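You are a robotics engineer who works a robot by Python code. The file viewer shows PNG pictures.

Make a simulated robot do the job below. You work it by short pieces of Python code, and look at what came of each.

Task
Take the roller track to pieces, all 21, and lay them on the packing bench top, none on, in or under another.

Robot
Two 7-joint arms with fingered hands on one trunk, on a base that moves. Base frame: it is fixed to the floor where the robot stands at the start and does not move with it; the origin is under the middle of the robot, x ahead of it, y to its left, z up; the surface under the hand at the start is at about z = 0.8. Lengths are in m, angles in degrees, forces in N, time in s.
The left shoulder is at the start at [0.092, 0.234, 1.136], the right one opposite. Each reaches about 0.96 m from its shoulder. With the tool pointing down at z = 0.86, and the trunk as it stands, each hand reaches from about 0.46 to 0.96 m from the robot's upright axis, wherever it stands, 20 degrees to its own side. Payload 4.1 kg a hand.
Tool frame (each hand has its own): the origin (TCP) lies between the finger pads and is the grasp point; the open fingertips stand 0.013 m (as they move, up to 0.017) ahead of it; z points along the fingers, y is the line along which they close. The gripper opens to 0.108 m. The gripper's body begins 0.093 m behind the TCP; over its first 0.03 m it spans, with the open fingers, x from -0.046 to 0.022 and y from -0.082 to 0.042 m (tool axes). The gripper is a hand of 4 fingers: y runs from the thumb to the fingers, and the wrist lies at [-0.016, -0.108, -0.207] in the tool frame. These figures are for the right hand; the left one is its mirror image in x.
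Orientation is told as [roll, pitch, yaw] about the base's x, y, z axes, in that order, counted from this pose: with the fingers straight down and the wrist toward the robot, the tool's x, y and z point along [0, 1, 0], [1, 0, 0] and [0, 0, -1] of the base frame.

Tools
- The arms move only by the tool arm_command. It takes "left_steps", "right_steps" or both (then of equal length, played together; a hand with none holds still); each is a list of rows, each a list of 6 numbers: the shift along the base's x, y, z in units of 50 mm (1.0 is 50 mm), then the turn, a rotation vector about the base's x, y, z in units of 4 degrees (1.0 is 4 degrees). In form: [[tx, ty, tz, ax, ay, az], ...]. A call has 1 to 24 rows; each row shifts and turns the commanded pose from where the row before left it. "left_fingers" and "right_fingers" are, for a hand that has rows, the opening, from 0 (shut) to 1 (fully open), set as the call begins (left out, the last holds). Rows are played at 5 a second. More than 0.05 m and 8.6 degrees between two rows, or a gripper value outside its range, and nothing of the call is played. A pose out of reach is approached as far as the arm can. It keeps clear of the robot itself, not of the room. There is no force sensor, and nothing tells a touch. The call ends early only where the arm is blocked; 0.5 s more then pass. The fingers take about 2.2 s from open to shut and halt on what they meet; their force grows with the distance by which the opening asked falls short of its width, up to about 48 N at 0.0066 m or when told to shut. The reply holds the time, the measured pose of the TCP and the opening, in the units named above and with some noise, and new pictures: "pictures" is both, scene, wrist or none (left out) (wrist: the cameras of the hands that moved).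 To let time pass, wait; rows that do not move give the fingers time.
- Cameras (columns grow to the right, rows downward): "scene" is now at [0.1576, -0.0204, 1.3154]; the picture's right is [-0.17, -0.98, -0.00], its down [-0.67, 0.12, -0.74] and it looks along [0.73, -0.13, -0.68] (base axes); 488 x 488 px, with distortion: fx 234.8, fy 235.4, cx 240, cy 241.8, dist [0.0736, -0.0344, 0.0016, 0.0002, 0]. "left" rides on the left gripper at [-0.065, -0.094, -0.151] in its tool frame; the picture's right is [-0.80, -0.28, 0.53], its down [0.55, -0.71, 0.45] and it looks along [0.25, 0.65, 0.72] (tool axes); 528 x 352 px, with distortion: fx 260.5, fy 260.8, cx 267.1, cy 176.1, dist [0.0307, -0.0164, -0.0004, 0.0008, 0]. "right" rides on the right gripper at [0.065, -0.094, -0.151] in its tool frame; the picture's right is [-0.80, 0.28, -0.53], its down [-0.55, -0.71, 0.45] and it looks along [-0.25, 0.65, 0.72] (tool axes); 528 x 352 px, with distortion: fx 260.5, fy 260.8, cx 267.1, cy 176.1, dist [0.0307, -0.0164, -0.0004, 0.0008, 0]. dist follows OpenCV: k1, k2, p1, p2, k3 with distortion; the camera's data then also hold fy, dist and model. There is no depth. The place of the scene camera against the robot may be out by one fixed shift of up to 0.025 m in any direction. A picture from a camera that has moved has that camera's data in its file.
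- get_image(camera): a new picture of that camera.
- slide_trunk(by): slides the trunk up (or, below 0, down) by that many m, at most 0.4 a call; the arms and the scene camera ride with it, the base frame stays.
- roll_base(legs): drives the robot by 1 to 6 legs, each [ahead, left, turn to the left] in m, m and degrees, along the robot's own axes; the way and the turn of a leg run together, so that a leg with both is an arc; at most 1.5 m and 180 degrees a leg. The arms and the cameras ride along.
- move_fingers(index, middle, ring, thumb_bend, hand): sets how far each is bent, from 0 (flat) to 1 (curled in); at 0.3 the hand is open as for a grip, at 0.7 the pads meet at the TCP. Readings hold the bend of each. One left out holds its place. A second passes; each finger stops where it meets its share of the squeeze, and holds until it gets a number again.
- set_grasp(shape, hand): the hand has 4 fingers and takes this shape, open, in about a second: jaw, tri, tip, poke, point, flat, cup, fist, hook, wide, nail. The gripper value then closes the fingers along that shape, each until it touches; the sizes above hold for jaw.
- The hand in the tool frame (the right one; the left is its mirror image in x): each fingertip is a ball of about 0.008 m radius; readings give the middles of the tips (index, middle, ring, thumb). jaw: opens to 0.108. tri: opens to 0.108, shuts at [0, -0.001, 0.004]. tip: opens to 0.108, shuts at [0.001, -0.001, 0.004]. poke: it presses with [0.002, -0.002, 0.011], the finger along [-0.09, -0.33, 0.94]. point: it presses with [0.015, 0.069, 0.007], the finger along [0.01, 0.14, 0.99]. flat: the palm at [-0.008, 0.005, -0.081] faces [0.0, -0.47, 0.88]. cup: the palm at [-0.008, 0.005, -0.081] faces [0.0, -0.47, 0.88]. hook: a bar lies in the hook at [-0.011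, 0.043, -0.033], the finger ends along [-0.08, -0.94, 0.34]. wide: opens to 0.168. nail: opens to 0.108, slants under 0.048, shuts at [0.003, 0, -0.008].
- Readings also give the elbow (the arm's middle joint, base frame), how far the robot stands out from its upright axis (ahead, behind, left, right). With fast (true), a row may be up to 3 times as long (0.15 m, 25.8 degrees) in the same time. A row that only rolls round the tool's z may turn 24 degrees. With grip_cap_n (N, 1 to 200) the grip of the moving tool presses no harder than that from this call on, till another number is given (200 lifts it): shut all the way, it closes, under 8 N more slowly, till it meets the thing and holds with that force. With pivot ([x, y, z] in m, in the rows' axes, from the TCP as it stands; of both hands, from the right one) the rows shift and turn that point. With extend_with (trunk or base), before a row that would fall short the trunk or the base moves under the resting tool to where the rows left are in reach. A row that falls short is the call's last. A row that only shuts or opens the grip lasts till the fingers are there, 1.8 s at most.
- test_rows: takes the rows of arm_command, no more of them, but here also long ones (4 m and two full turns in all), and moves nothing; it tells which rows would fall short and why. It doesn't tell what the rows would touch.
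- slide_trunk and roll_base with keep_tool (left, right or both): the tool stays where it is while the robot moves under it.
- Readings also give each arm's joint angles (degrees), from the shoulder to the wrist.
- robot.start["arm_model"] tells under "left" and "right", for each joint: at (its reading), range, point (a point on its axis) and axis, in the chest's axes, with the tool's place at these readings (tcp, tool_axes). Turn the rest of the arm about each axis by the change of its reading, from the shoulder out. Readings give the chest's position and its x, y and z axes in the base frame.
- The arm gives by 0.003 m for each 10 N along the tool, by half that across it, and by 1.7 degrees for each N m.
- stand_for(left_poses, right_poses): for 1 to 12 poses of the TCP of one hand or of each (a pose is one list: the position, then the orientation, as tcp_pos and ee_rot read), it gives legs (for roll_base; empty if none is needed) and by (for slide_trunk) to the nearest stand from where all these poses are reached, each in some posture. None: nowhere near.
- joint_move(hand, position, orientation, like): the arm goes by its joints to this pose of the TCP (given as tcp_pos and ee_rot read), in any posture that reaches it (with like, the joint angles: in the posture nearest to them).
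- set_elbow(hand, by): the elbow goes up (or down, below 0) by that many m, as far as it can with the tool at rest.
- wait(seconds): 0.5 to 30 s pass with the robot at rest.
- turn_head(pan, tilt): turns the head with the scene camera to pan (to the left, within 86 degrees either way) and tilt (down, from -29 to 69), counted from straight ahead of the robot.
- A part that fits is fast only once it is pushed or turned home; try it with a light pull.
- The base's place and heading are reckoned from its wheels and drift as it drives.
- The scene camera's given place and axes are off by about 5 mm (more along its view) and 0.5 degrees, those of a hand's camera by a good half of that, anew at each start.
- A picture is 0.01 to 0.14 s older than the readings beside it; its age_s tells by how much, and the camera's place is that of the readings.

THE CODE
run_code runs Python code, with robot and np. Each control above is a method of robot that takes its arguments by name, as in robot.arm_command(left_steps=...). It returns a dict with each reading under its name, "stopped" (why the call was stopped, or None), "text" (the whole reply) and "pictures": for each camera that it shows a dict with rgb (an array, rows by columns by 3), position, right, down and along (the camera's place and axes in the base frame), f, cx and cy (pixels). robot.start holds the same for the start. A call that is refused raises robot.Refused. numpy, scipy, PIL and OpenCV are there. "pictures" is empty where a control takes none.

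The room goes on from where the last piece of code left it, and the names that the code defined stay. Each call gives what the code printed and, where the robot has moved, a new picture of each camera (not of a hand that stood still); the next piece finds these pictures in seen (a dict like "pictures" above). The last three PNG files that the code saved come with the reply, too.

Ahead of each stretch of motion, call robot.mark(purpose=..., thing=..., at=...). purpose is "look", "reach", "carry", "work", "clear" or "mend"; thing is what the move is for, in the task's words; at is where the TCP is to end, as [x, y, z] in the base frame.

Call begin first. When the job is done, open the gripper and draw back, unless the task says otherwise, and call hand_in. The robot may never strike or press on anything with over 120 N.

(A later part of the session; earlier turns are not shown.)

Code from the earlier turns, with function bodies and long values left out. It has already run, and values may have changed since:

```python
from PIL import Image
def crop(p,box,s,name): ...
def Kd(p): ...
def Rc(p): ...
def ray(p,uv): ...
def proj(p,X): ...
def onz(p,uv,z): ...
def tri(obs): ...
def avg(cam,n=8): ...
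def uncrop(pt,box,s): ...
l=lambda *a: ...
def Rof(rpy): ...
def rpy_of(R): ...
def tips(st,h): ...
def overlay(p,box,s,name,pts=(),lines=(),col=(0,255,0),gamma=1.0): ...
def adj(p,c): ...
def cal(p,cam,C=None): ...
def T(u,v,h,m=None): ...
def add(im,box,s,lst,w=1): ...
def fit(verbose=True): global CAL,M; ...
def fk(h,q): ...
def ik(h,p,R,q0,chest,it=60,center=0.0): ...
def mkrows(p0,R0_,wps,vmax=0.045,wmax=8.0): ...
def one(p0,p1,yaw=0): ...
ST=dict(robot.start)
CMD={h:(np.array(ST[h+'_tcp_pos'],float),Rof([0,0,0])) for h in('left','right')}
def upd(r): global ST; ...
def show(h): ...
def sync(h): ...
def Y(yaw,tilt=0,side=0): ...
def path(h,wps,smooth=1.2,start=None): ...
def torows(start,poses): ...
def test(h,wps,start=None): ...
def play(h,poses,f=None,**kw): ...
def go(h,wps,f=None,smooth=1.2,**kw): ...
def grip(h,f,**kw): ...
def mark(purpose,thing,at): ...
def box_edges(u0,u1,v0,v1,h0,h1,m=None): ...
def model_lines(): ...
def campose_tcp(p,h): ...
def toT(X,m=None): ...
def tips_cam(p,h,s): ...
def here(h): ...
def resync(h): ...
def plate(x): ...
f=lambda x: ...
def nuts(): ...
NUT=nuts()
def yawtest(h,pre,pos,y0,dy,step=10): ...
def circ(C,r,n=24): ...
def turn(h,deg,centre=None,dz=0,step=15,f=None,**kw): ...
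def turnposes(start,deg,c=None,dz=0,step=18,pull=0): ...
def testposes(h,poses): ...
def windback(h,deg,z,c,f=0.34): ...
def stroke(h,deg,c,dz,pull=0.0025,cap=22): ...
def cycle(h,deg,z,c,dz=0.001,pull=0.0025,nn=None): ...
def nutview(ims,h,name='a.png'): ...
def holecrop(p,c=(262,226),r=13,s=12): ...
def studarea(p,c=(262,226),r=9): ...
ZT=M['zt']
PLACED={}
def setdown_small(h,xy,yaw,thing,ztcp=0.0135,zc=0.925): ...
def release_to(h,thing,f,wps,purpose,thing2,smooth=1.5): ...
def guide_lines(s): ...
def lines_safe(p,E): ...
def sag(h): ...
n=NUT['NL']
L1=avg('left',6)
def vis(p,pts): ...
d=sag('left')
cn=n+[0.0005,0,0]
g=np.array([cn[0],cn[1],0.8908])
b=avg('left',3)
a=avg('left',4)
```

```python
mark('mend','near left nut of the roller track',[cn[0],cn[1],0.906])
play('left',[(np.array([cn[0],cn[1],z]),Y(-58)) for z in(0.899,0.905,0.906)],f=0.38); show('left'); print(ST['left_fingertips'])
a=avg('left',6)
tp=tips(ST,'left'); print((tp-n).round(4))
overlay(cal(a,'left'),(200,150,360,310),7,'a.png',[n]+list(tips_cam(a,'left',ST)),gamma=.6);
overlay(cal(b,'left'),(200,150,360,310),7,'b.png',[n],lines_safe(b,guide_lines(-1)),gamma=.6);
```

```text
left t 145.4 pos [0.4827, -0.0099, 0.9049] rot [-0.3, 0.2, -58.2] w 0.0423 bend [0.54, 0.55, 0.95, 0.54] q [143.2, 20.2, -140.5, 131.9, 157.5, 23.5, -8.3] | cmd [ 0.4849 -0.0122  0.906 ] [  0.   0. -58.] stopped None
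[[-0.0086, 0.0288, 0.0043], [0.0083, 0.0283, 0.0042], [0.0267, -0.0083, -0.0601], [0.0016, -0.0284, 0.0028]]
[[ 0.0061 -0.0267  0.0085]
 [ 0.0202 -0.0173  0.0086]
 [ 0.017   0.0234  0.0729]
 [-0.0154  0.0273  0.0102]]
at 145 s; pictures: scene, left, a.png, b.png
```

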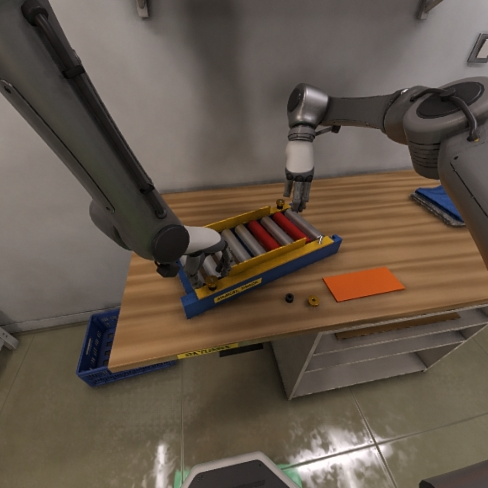

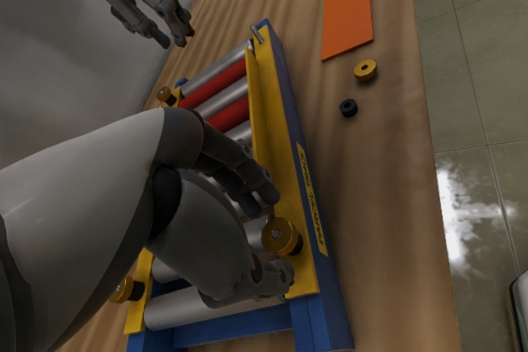

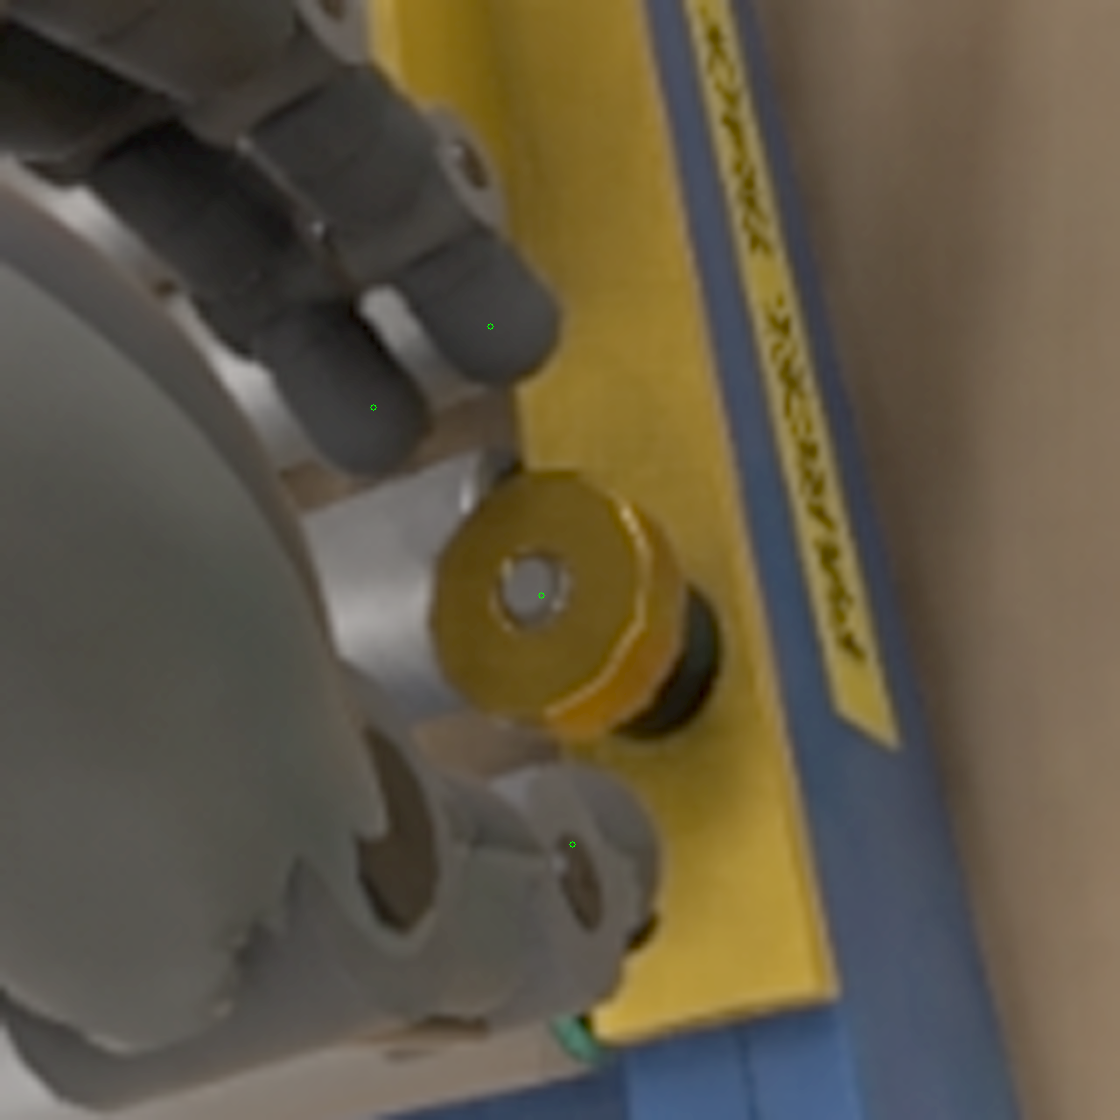

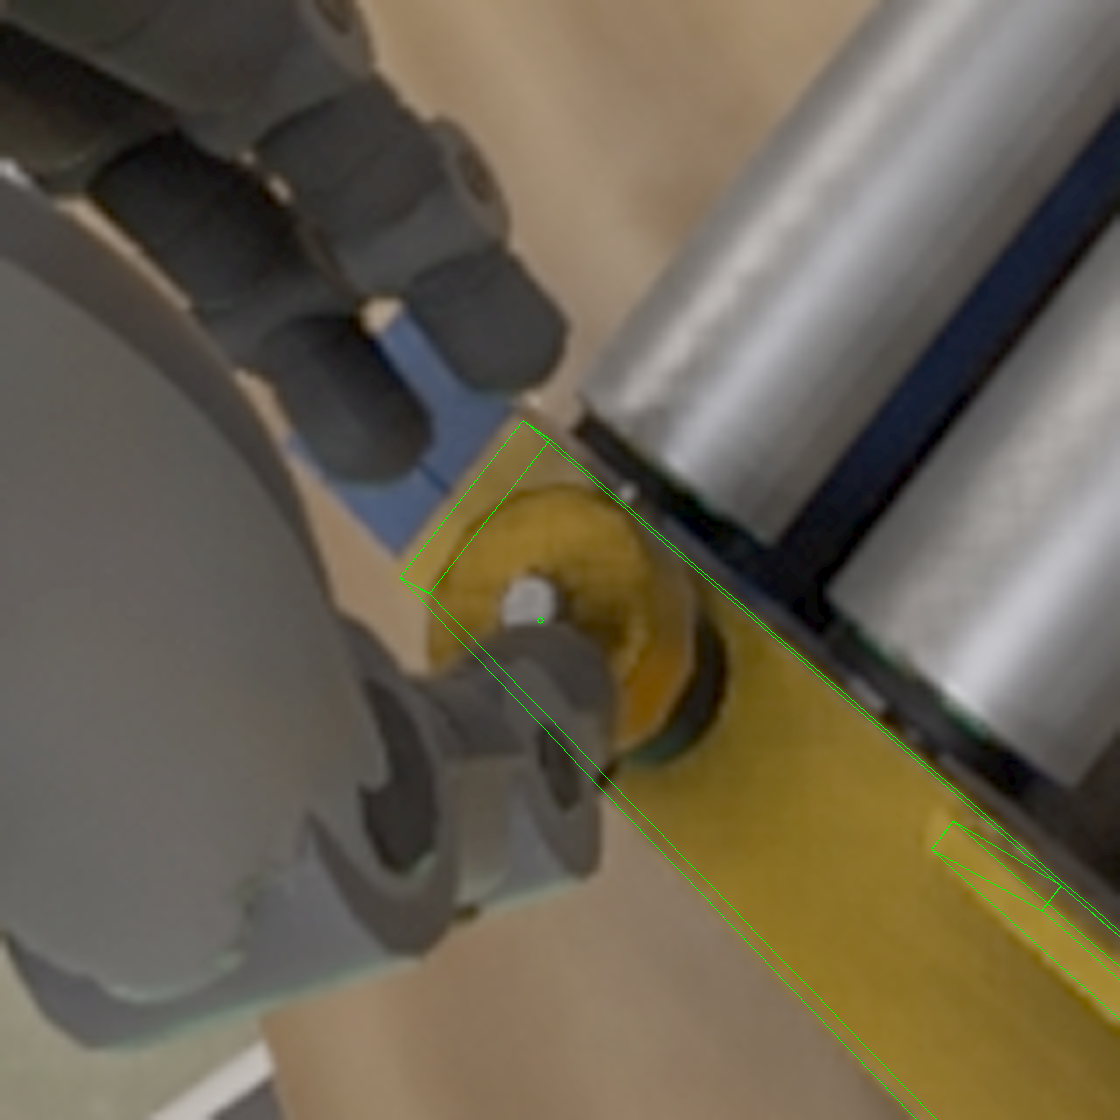

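```python
p,R=CMD['left']; p1=np.array([cn[0]+.0008,cn[1]-.0008,0.8915])
poses=[(p+(p1-p)*t,R) for t in(.3,.75,1)]+turnposes((p1,R),-217,None,0,step=20)
poses=poses[:3]+[(q+np.array([-.0008,.0008,0])*(i+1)/len(poses[3:]),Rq) for i,(q,Rq) in enumerate(poses[3:])]
print(testposes('left',poses))
mark('mend','near left nut of the roller track',poses[-1][0])
play('left',poses,f=0.41); show('left'); print(ST['left_fingertips'],sag('left'),ST['chest position'])
b=avg('left',6)
overlay(cal(b,'left'),(200,150,360,310),6,'a.png',[n]+list(tips_cam(b,'left',ST)),gamma=.6);
```

```text
every row is in reach
left t 148.9 pos [0.4827, -0.0093, 0.8892] rot [0.1, -0.1, 85.0] w 0.0449 bend [0.54, 0.53, 0.95, 0.53] q [105.3, 21.4, -92.8, 113.4, 106.3, -102.3, -166.3] | cmd [ 0.4849 -0.0122  0.8915] [ 0.  0. 85.] stopped None
[[-0.0086, 0.0288, 0.0043], [0.0102, 0.0301, 0.0039], [0.0267, -0.0083, -0.0601], [0.0016, -0.0299, 0.0032]] [ 0.00237558 -0.00244902  0.00202625] [0.0057, -0.002, 1.1169]
at 149 s; pictures: scene, left, a.png
```

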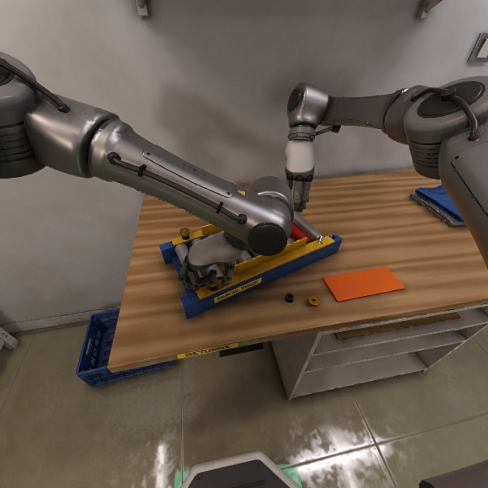

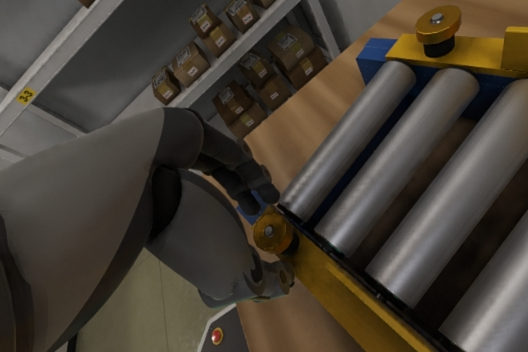

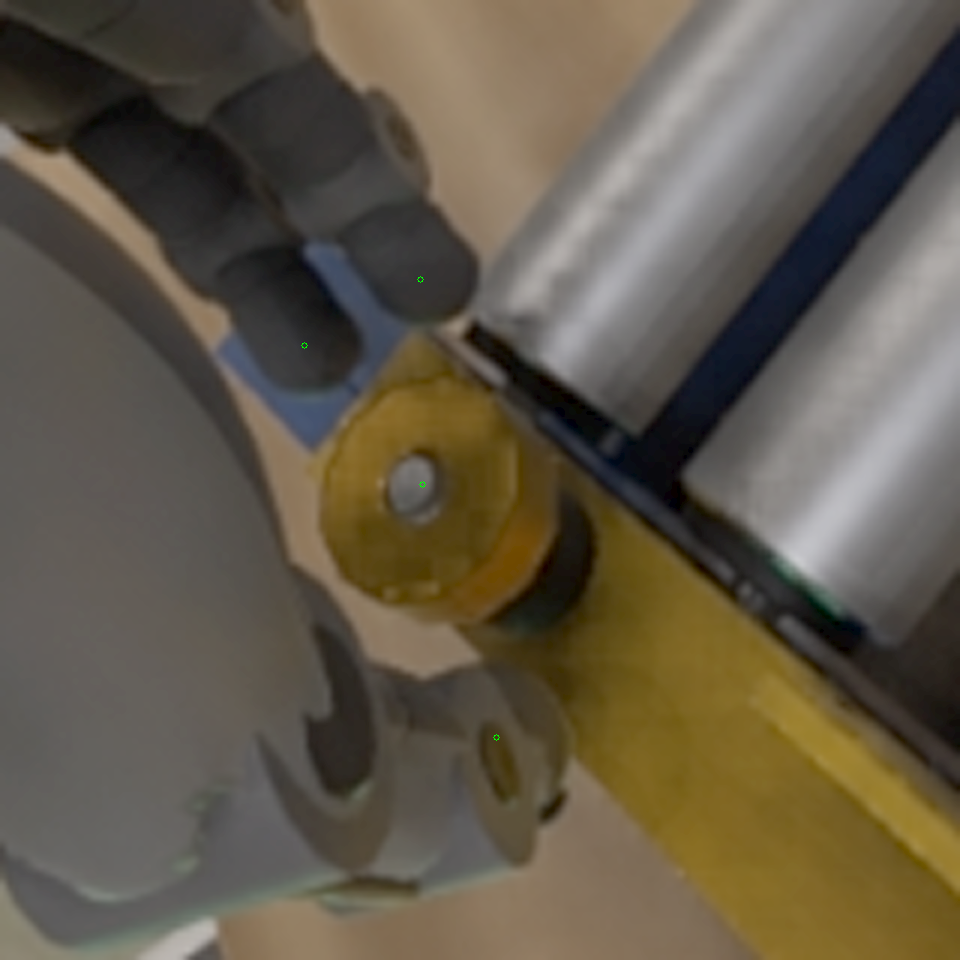

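```python
def rebase(h,k=1.0):
    d=sag(h); CMD[h]=(CMD[h][0]-k*d,CMD[h][1]); return (d*1000).round(1)
print(rebase('left'))
cn=n.copy(); g=np.array([cn[0],cn[1],0.8908]); R=CMD['left'][1]
mark('work','near left nut of the roller track',g)
poses=[(g,R)]*4+turnposes((g,R),217,cn,0.0006,step=18); print(testposes('left',poses))
play('left',poses,0,grip_cap_n=22); show('left'); print(ST['left_fingertips'],sag('left'))
a=avg('left',4); hist=[a]; tot=217
nutview([b,a],'left')
```

```text
[ 2.4 -2.4  2. ]
every row is in reach
left t 153.0 pos [0.4852, -0.0127, 0.8922] rot [-0.5, -0.4, -57.6] w 0.0176 bend [0.65, 0.65, 1.0, 0.61] q [140.4, 20.4, -139.3, 130.6, 161.8, 24.1, -13.1] | cmd [ 0.4844 -0.0122  0.8914] [  0.   0. -58.] stopped None
[[-0.0101, 0.0148, 0.0038], [0.0101, 0.0155, 0.0026], [0.0266, -0.0047, -0.0712], [0.0011, -0.0191, 0.0027]] [-0.00133954  0.00122941 -0.00080921]
at 153 s; pictures: scene, left, a.png
```

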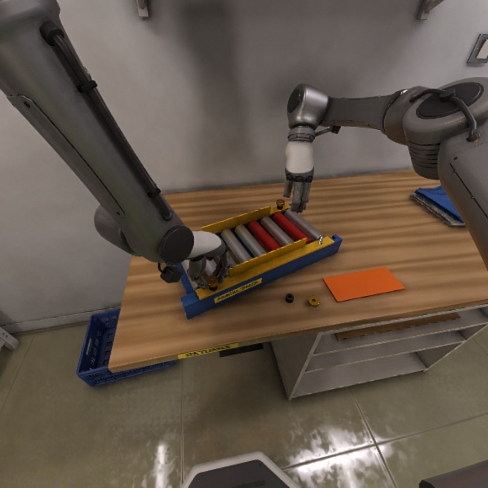

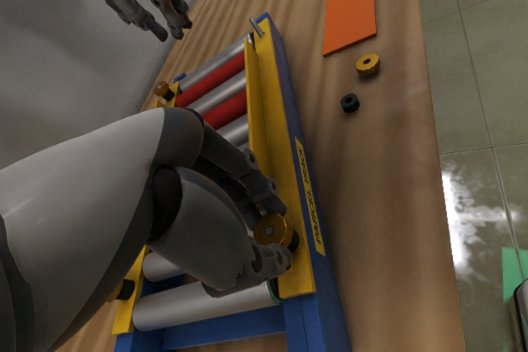

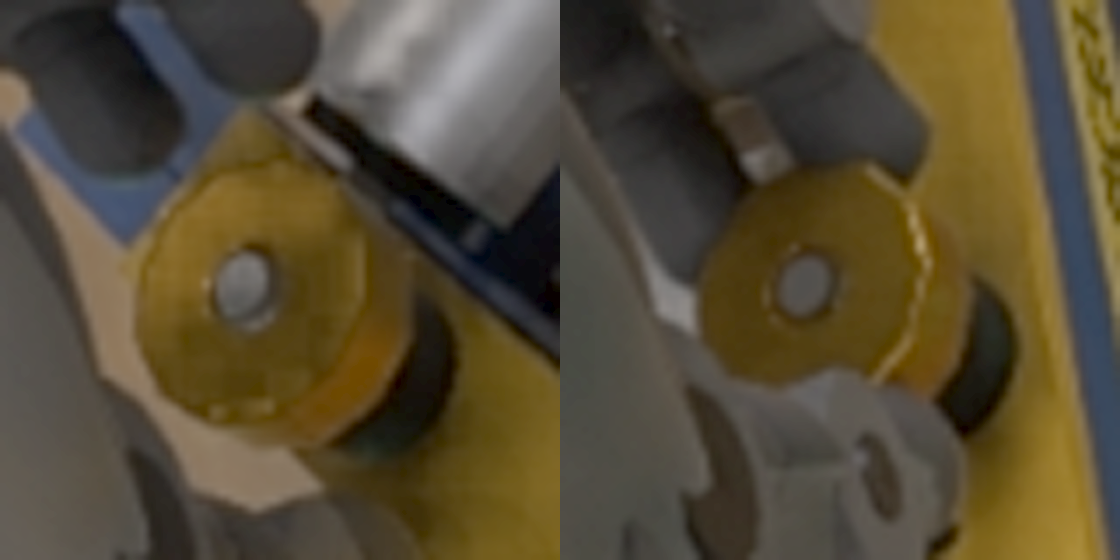

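```python
def cycle2(h,y0,y1,z,c,dz,pull=0,f=0.36):
    p,R=CMD[h]; cur=YAW[h]
    poses=[(p,R)]+turnposes((p,R),y0-cur,None,0,step=21)
    k=len(poses)-1; tgt=np.array([c[0],c[1],z])
    poses=[poses[0]]+[(p+(tgt-p)*min(1,(i+1)/4),Rq) for i,(q,Rq) in enumerate(poses[1:])]
    t=testposes(h,poses)
    if not t.startswith('every'): print(t); raise RuntimeError(t)
    play(h,poses,f); YAW[h]=y0
    d=sag(h); b=avg(h,3); print(' back: sag',(d*1000).round(1),'w',ST[h+'_gripper_width'],end=' | ')
    if np.abs(d).max()>0.004: raise RuntimeError('off')
    R=CMD[h][1]
    if np.abs(d).max()>0.0018:
        CMD[h]=(CMD[h][0]-0.7*d,R); pre=[(tgt,R)]*4
    else: pre=[CMD[h]]
    poses=pre+turnposes((tgt,R),y1-y0,None,dz,step=18,pull=pull)
    t=testposes(h,poses)
    if not t.startswith('every'): print(t); raise RuntimeError(t)
    play(h,poses,0,grip_cap_n=22); YAW[h]=y1
    a=avg(h,5); hist.append(a)
    print('end: sag',(sag(h)*1000).round(1),'w',ST[h+'_gripper_width'],'z',ST[h+'_tcp_pos'][2],'q',ST[h+'_joint angles'])
    return b,a
YAW={'left':-58,'right':-200}
for i in range(4):
    b,a=cycle2('left',-275,-58,0.8910+tot/360*.001,cn,0.0006); tot+=217
print(tot)
def holes(ims,h,name='b.png'):
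    Image.fromarray(np.hstack([holecrop(x,(269,230) if h=='left' else (262,226),15,9) for x in ims])).save(name)
nutview([b,a],'left'); holes(hist,'left')
```

```text
back: sag [ 0.3 -0.1  0. ] w 0.0395 | end: sag [-1.1 -0.5 -0.9] w 0.0173 z 0.8932 q [141.0, 19.8, -139.6, 130.8, 161.5, 24.2, -12.9]
 back: sag [-1.1 -0.8 -0.2] w 0.0402 | end: sag [-1.7 -0.8 -0. ] w 0.0176 z 0.893 q [140.6, 20.2, -139.4, 130.6, 161.7, 23.8, -13.2]
 back: sag [-0.4 -0.1  0.3] w 0.0389 | end: sag [-1.1  0.2  0.4] w 0.0184 z 0.8925 q [140.7, 20.3, -139.6, 130.7, 161.2, 24.0, -12.6]
 back: sag [-0.3  0.  -0. ] w 0.0394 | end: sag [-0.5 -0.1  1.8] w 0.0194 z 0.8916 q [140.6, 20.1, -139.7, 130.7, 160.8, 24.0, -12.3]
1085
at 186 s; pictures: scene, a.png, b.png
```

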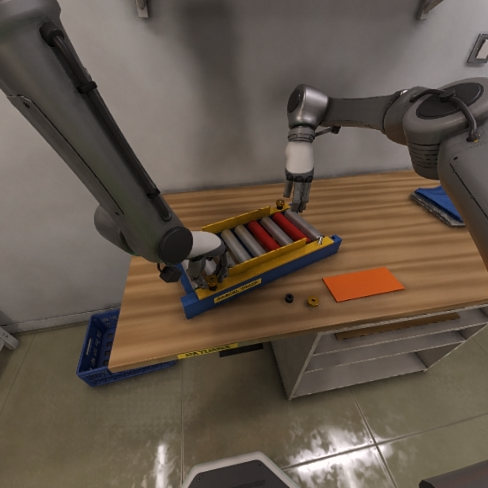

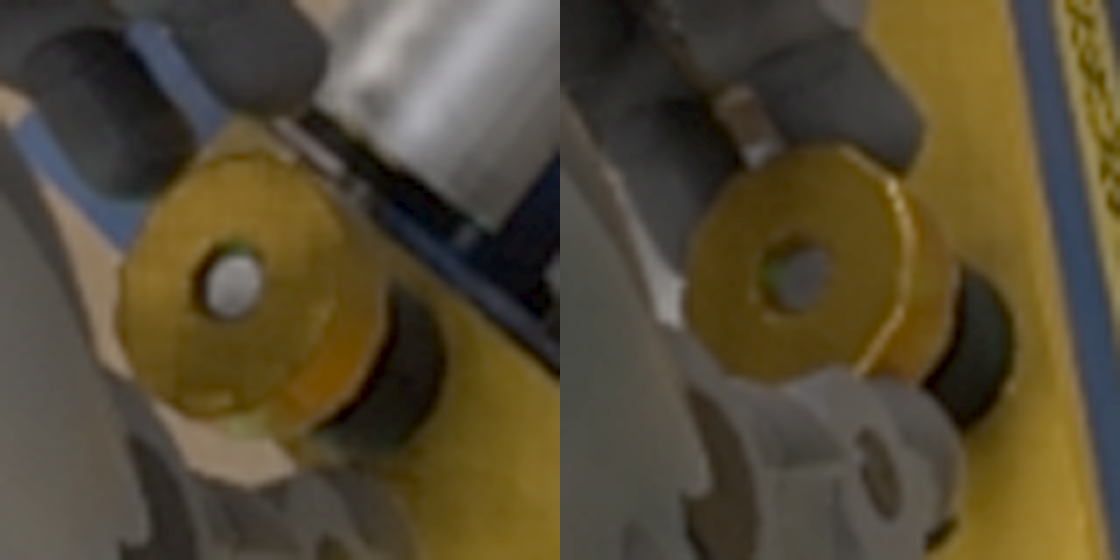

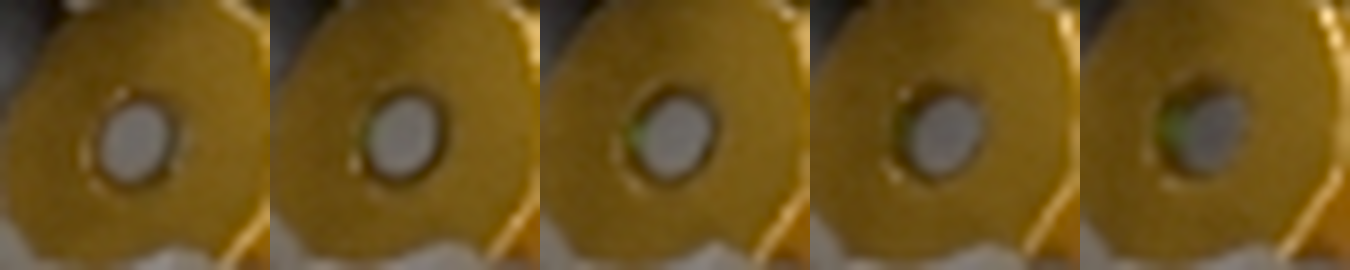

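```python
b,a=cycle2('left',-275,-58,0.8918+tot/360*.001,cn,0.0006); tot+=217
b,a=cycle2('left',-275,-58,0.8918+tot/360*.001,cn,0.0006,pull=0.005); tot+=217
print(ST['left_fingertips'])
nutview([b,a],'left'); holes(hist[-4:],'left')
overlay(cal(avg('scene',3),'scene'),(165,235,265,325),8,'c.png',[],model_lines(),gamma=.7);
```

```text
back: sag [-0.8 -0.8  0.6] w 0.0394 | end: sag [-0.5  0.8  0.8] w 0.0164 z 0.8942 q [140.9, 20.3, -139.7, 131.0, 160.5, 24.3, -12.2]
 back: sag [-0.9  0.7  2.9] w 0.0399 | end: sag [ 0.  -0.   0.3] w 0.0178 z 0.9002 q [141.9, 20.7, -139.6, 130.9, 160.4, 22.8, -11.4]
[[-0.0099, 0.0151, 0.0045], [0.0097, 0.0145, 0.0042], [0.0274, -0.005, -0.0705], [0.0008, -0.0192, 0.0028]]
at 203 s; pictures: scene, left, a.png, b.png, c.png
```

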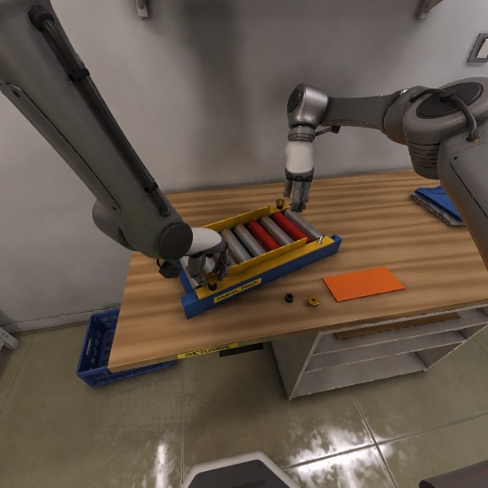

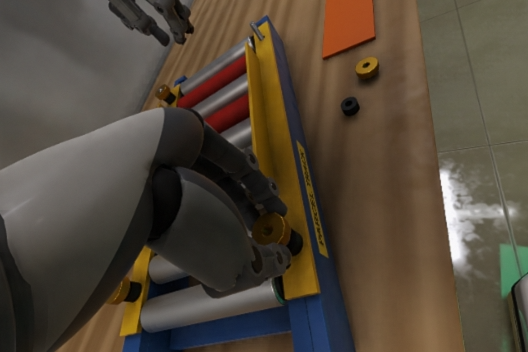

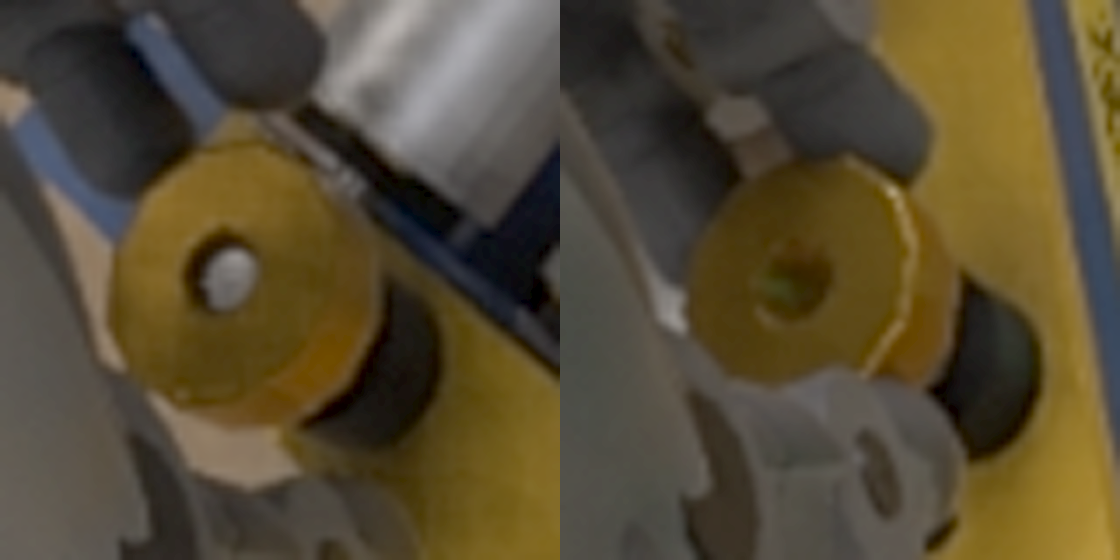

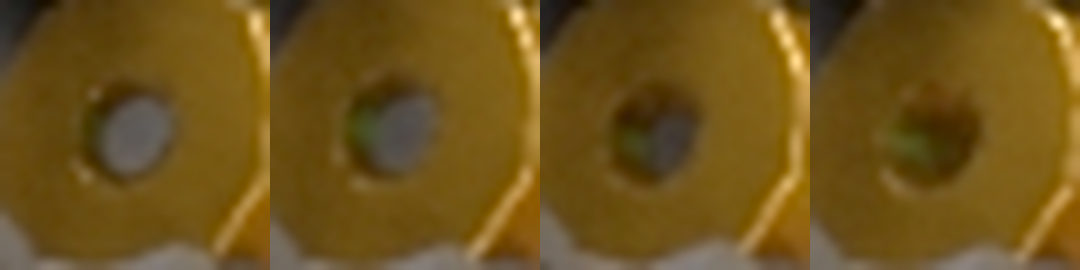

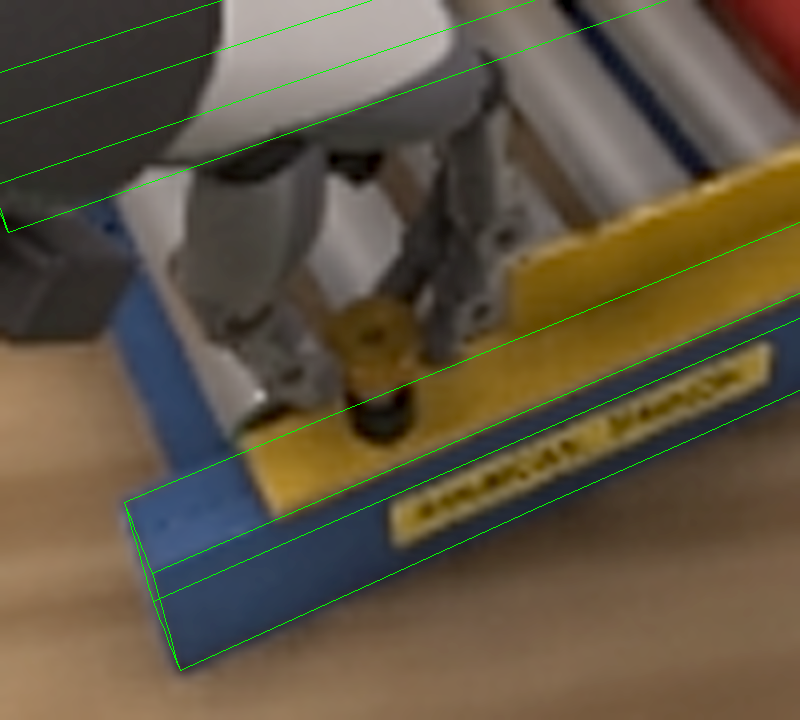

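```python
tg=setdown_small('left',(0.485,0.14),-72,'near left nut of the roller track',ztcp=0.013); PLACED['nut NL']=tg
a=avg('left',3)
sp=np.array([cn[0],cn[1],0.8778])
if abs(ST['left_tcp_pos'][2]-tg[2])<0.003:
    release_to('left','near left nut of the roller track',0.35,[(tg+[0,0,.03],None,.02),(tg+[0.0,-0.01,.10],None),(sp+[0,0,.047],Y(-100)),(sp+[0,0,.032],None,.02)],'reach','near left spacer sleeve of the roller track')
    b=avg('left',4); print(sag('left'))
    Image.fromarray(np.hstack([overlay(a,(225,180,335,290),7,None,gamma=.6),overlay(cal(b,'left'),(225,180,335,290),7,None,[n],gamma=.6)])).save('a.png')
```

```text
left t 205.7 pos [0.4848, 0.1397, 0.8195] rot [-0.1, -0.1, -72.3] w 0.02 bend [0.65, 0.65, 1.0, 0.6] q [121.3, 45.7, -147.3, 132.6, 135.6, 16.1, -34.0] | cmd [0.485 0.14  0.82 ] [  0.   0. -72.] stopped None
left t 209.3 pos [0.4849, -0.0126, 0.9077] rot [0.1, -0.1, -100.3] w 0.0391 bend [0.56, 0.56, 0.95, 0.55] q [115.2, 46.3, -111.8, 123.0, 129.7, -19.3, -34.2] | cmd [ 0.4844 -0.0122  0.9098] [   0.    0. -100.] stopped None
[-0.00020685  0.00040643  0.0017386 ]
at 209 s; pictures: scene, left, a.png
```

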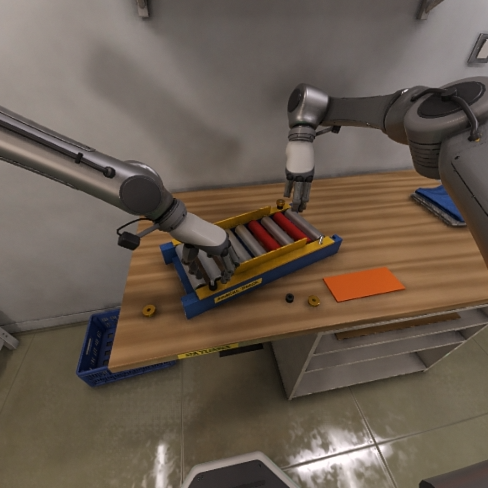

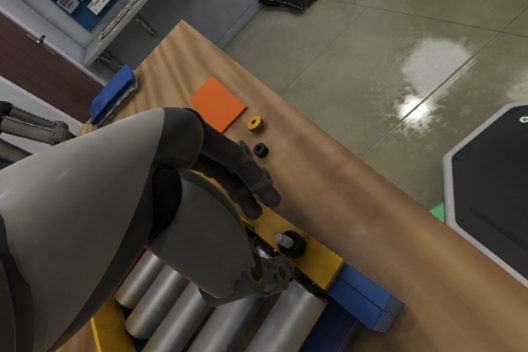

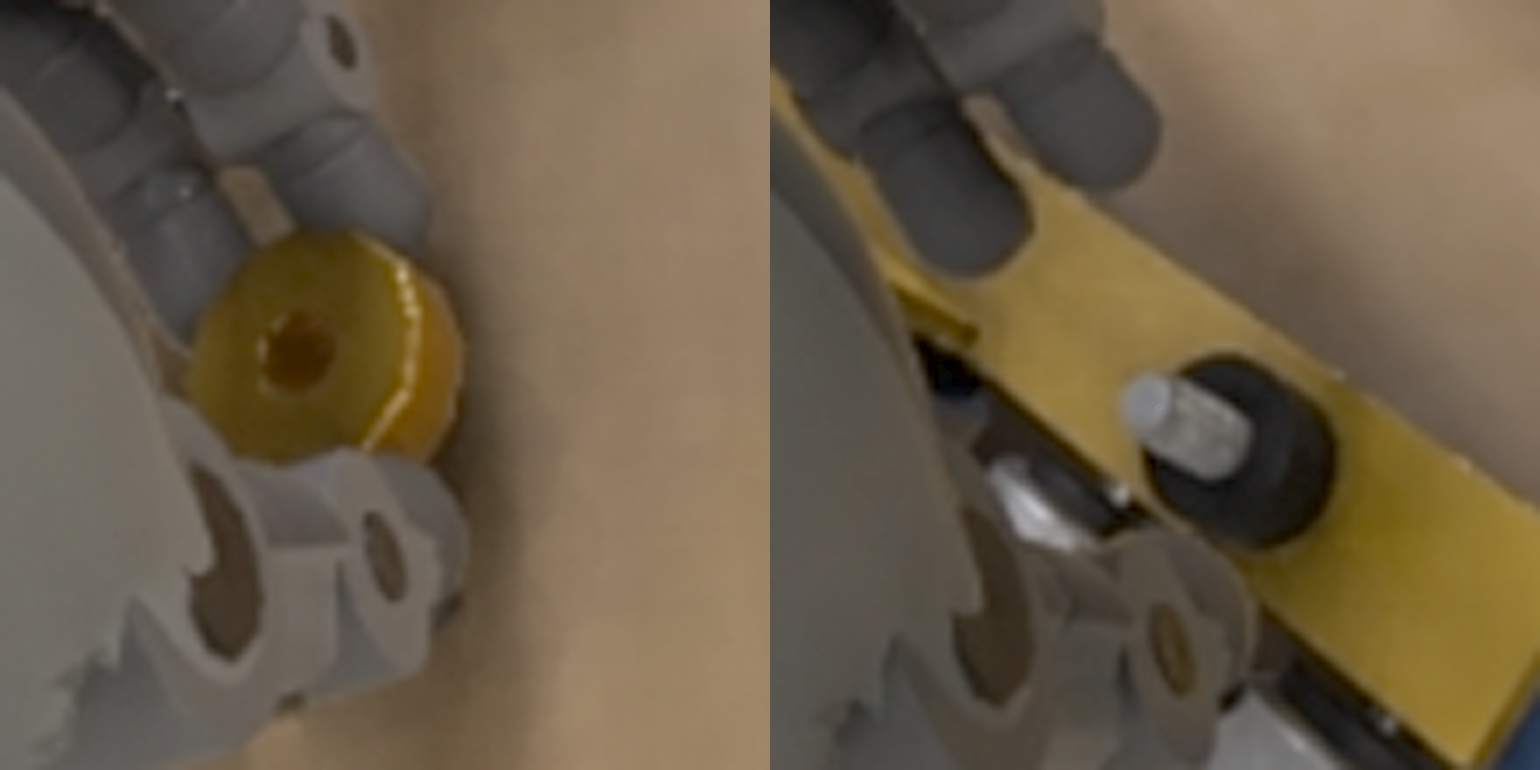

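```python
def take_sleeve(h,xy,thing):
    d=sag(h); g=np.array([xy[0],xy[1],0.8782])+d*.8
    mark('reach',thing,g)
    go(h,[(g,None,.012)],f=0.31); show(h)
    e=np.array([xy[0],xy[1],0.8782])-np.array(ST[h+'_tcp_pos']); print('err',e.round(4))
    if np.abs(e).max()>0.003: raise RuntimeError('off')
    grip(h,0,grip_cap_n=10); show(h); print(ST[h+'_fingertips'])
    if not 0.006<ST[h+'_gripper_width']<0.018: raise RuntimeError('grip')
    return avg(h,3)
def carry_sleeve(h,xy,yaw,thing):
    p0=CMD[h][0]; tg=np.array([xy[0],xy[1],ZT+0.0148])
    wp=[(p0+[0,0,0.033],None,.008),([p0[0],p0[1],.93],None,.03),([xy[0],xy[1],.93],Y(yaw)),(tg+[0,0,.015],Y(yaw),.04),(tg,Y(yaw),.008)]
    ps_=path(h,wp,smooth=1.5); t=testposes(h,ps_)
    if not t.startswith('every'): print(t); raise RuntimeError(t)
    mark('carry',thing,tg); play(h,ps_); show(h); return tg
a=take_sleeve('left',cn,'near left spacer sleeve of the roller track')
tg=carry_sleeve('left',(0.54,0.15),-85,'near left spacer sleeve of the roller track'); PLACED['sleeve NL']=tg
b=avg('left',3); nutview([a,b],'left')
n=NUT['FL']
for y0,y1 in((-215,100),(-200,110),(-190,120),(-180,100)):
    ys=list(np.linspace(y0,y1,6))+list(np.linspace(y1,y0,6)[1:])+list(np.linspace(y0,y1,6)[1:])+list(np.linspace(y1,y0,6)[1:])
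    print(y0,y1,test('left',[(tg+[0,0,.1],Y(-100)),(n+[0,0,.04],Y(y0))]+[(n,Y(y)) for y in ys])[:160])
```

```text
left t 210.6 pos [0.4844, -0.0122, 0.8795] rot [0.2, -0.1, -100.2] w 0.0323 bend [0.57, 0.58, 0.95, 0.58] q [113.6, 44.0, -114.8, 122.8, 126.9, -15.4, -33.7] | cmd [ 0.4843 -0.0119  0.8796] [   0.    0. -100.] stopped None
err [ 0.     -0.     -0.0013]
left t 211.7 pos [0.4858, -0.0116, 0.88] rot [0.2, 0.0, -100.2] w 0.0077 bend [0.66, 0.65, 0.95, 0.66] q [113.7, 44.1, -114.7, 122.7, 126.9, -15.6, -33.6] | cmd [ 0.4843 -0.0119  0.8796] [   0.    0. -100.] stopped None
[[-0.0099, 0.0108, 0.0048], [0.01, 0.0141, 0.0041], [0.0274, -0.0075, -0.0598], [0.0008, -0.0173, 0.0038]]
left t 215.9 pos [0.5388, 0.1494, 0.8219] rot [-0.3, -0.1, -85.2] w 0.0114 bend [0.68, 0.66, 1.0, 0.65] q [102.8, 61.0, -120.2, 119.6, 125.4, -16.8, -42.4] | cmd [0.54   0.15   0.8218] [  0.   0. -85.] stopped None
-215 100 left hand would fall short: row 6, 7, 8, 9, 10, 16, 17, 18, 19, 20 (row 6: joint 3, 5 at its end (1 is at the shoulder); short by 0.002 m and 9.0 degrees; anoth
-200 110 left hand would fall short: row 6, 7, 8, 9, 10, 11, 16, 17, 18, 19, 20, 21 (row 6: joint 3, 5 at its end (1 is at the shoulder); short by 0.002 m and 21.0 degre
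-190 120 left hand would fall short: row 6, 7, 8, 9, 10, 11, 16, 17, 18, 19, 20, 21 (row 6: joint 3, 5 at its end (1 is at the shoulder); short by 0.001 m and 31.0 degre
-180 100 left hand would fall short: row 6, 7, 8, 9, 10, 11, 16, 17, 18, 19, 20, 21 (row 6: joint 3, 5 at its end (1 is at the shoulder); short by 0.001 m and 24.0 degre
at 216 s; pictures: scene, left, a.png
```

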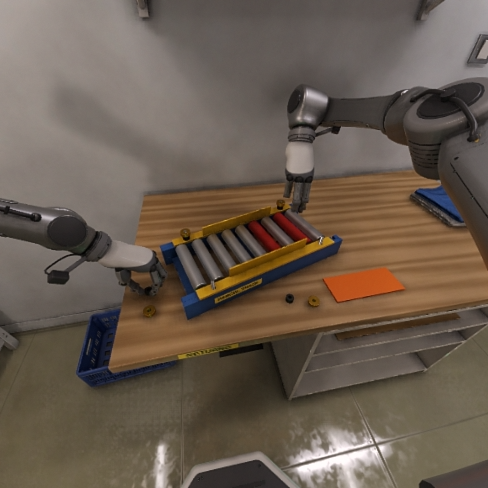

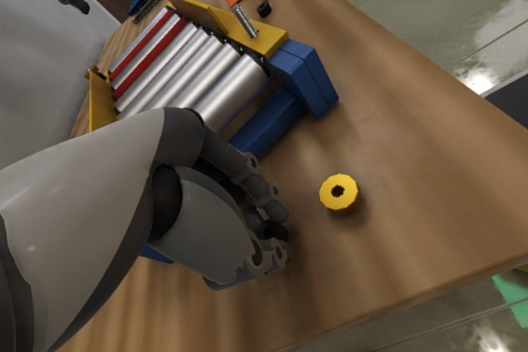

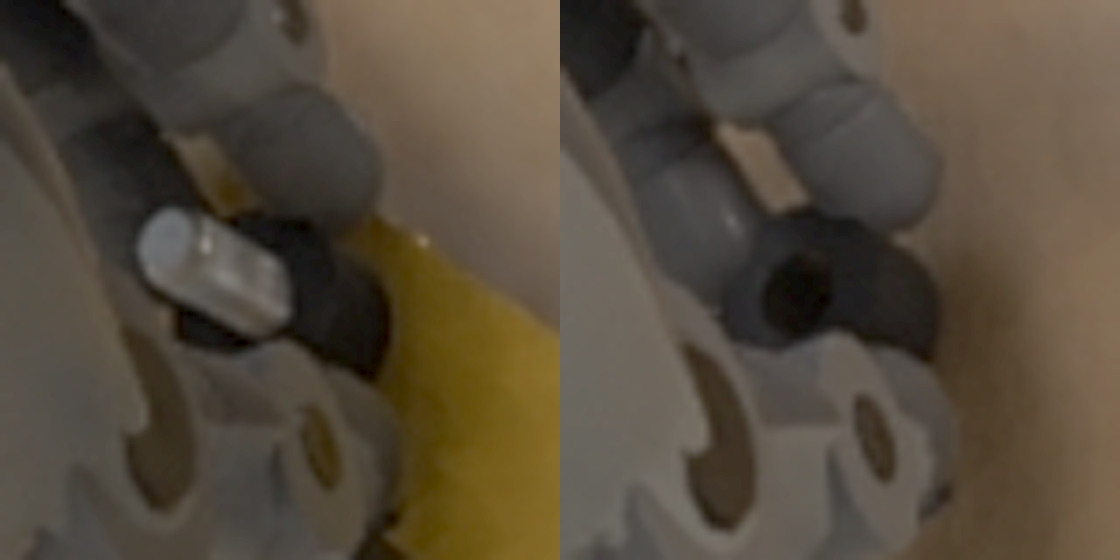

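```python
import re
def rng_test(h,pos,y0,span,pre):
    ys=list(np.linspace(y0,y0+span,20))
    t=test(h,pre+[(pos+[0,0,.04],Y(y0))]+[(pos,Y(y)) for y in ys])
    if t.startswith('every'): return 'all'
    k=int(re.search(r'row (\d+)',t).group(1))-len(pre)-2
    return ('start' if k<=0 else 'to %d'%ys[k-1])+' '+t[t.find('(row')+8:][:45]
for dx in(0,0.08,0.11):
    for y0 in(-290,-260,-230,-200):
        pl=NUT['FL']-[dx,0,0]; pr=NUT['FR']-[dx,0,0]
        print(dx,y0,'L',rng_test('left',pl,y0,340,[(tg+[0,0,.1],Y(-100)),(pl+[-.03,.02,.05],Y(-180))]),' | R',rng_test('right',pr,y0,340,[]))
```

```text
0 -290 L start joint 6, 7 at its end (1 is at the shoulder);  | R to -272 joint 3 at its end (1 is at the shoulder); sh
0 -260 L start joint 6, 7 at its end (1 is at the shoulder);  | R start joint 3 at its end (1 is at the shoulder); sh
0 -230 L to -33  joint 3, 5 at its end (1 is at the shoulder)  | R start joint 3, 6 at its end (1 is at the shoulder);
0 -200 L to -38  joint 3, 5 at its end (1 is at the shoulder)  | R start joint 3, 6 at its end (1 is at the shoulder);
0.08 -290 L start joint 6, 7 at its end (1 is at the shoulder);  | R to 14  joint 7 at its end (1 is at the shoulder); s
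0.08 -260 L to -45  joint 3, 5 at its end (1 is at the shoulder)  | R to 26  joint 7 at its end (1 is at the shoulder); s
0.08 -230 L to -51  joint 3, 5 at its end (1 is at the shoulder)  | R to 20  joint 7 at its end (1 is at the shoulder); s
0.08 -200 L to 122  the arm would meet the robot's body; short b  | R to 14  joint 7 at its end (1 is at the shoulder); s
0.11 -290 L start joint 6, 7 at its end (1 is at the shoulder);  | R to 32  joint 7 at its end (1 is at the shoulder); s
0.11 -260 L to -45  joint 3, 5 at its end (1 is at the shoulder)  | R to 26  joint 7 at its end (1 is at the shoulder); s
0.11 -230 L all  | R to 20  joint 7 at its end (1 is at the shoulder); s
0.11 -200 L to 104  the arm would meet the robot's body; short b  | R to 14  joint 7 at its end (1 is at the shoulder); s
at 216 s; pictures: scene
```

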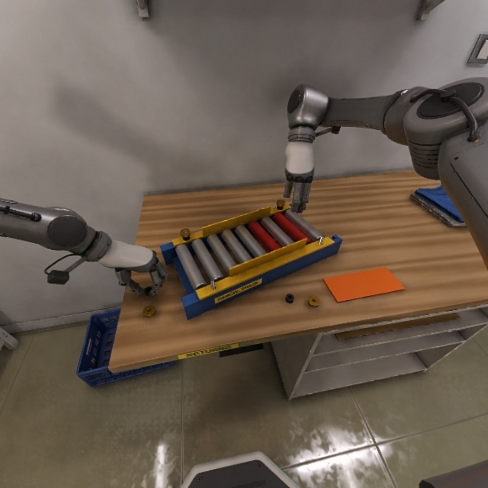

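```python
release_to('left','near left spacer sleeve of the roller track',0.36,[(tg+[0,0,.03],None,.02),(tg+[0.0,-0.01,.11],Y(-100)),([0.567,0.049,0.95],Y(-225))],'reach','far left nut of the roller track')
Sa=avg('scene',4)
mark('reach','far nuts of the roller track',[0.667,0.049,0.95])
r=upd(robot.roll_base(legs=[[0.10,0,0]])); print(r['text'])
```

```text
left t 223.0 pos [0.5665, 0.0494, 0.949] rot [0.1, -0.1, 134.9] w 0.0369 bend [0.55, 0.56, 0.95, 0.57] q [104.6, 29.0, -91.0, 88.0, 127.1, -107.6, -148.5] | cmd [0.567 0.049 0.95 ] [  0.   0. 135.] stopped None
clock: 225.0
left_tcp_pos: [0.6646, 0.046, 0.9505]
left_ee_rot: [0.0, -0.1, 134.8]
left_gripper_width: 0.0369
left_shape: tri
left_bend: [0.55, 0.56, 0.95, 0.57]
left_fingertips: [[-0.0093, 0.0269, 0.0035], [0.0099, 0.0265, 0.0041], [0.0279, -0.0074, -0.0597], [0.0021, -0.0278, 0.0035]]
left_joint angles: [104.7, 29.0, -91.0, 88.1, 127.2, -107.6, -148.4]
left_elbow: [0.5578, 0.2459, 1.2517]
right_tcp_pos: [0.7629, -0.2676, 0.9536]
right_ee_rot: [0.0, 0.0, 160.2]
right_gripper_width: 0.0358
right_shape: tri
right_bend: [0.57, 0.57, 0.95, 0.57]
right_fingertips: [[0.0084, 0.0245, 0.0034], [-0.009, 0.0253, 0.0038], [-0.0264, -0.0083, -0.06], [-0.0025, -0.0273, 0.0034]]
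right_joint angles: [94.2, 44.5, -110.7, 41.2, -38.5, 110.0, 29.5]
right_elbow: [0.5438, -0.3719, 1.2011]
trunk travel left (down, up): [-0.626, 0.314]
robot x, y, heading: [0.0986, -0.001, 0.0]
stands out: [0.83, 0.289, 0.32, 0.45]
chest position: [0.1053, -0.0006, 1.1187]
chest axes: [[1.0, -0.0019, -0.0049], [0.0019, 1.0, 0.0011], [0.0049, -0.0011, 1.0]]
head pan, tilt: [-10.0, 42.3]
at 225 s; pictures: scene, right, left
```

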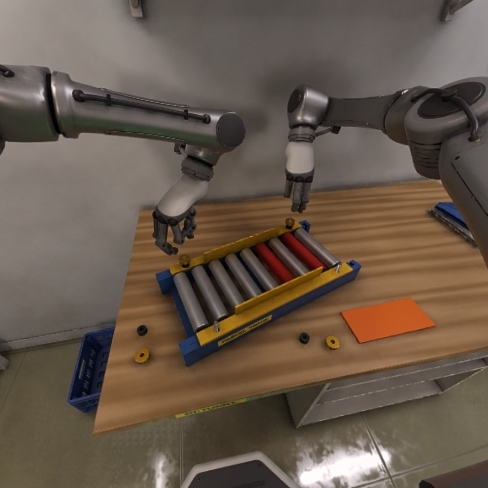

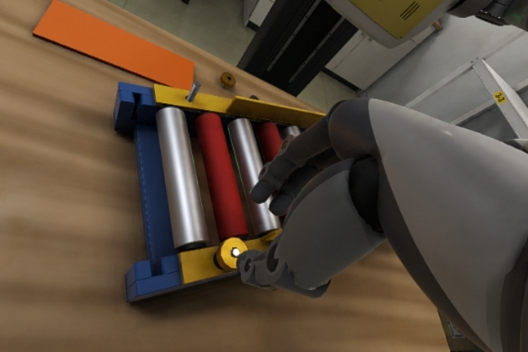

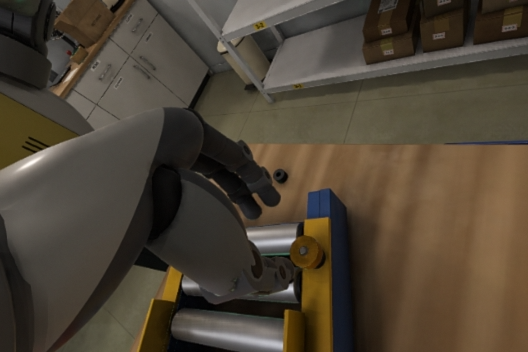

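```python
for h,y in(('left',-225),('right',-200)):
    p=(np.array(ST[h+'_tcp_pos'])+here(h)[0])/2; CMD[h]=(p,Y(y+(-0.1)))
L5=avg('left',6);R5=avg('right',6);S5=avg('scene',6)
E=model_lines()
overlay(cal(L5,'left'),(240,160,400,352),7,'a.png',vis(L5,NUT.values()),lines_safe(L5,E),gamma=.7);
overlay(cal(R5,'right'),(100,60,300,320),5,'b.png',vis(R5,NUT.values()),lines_safe(R5,E),gamma=.7);
overlay(cal(S5,'scene'),(145,205,375,375),6,'c.png',list(NUT.values()),E,gamma=.7);
```

```text
at 225 s; pictures: a.png, b.png, c.png
```

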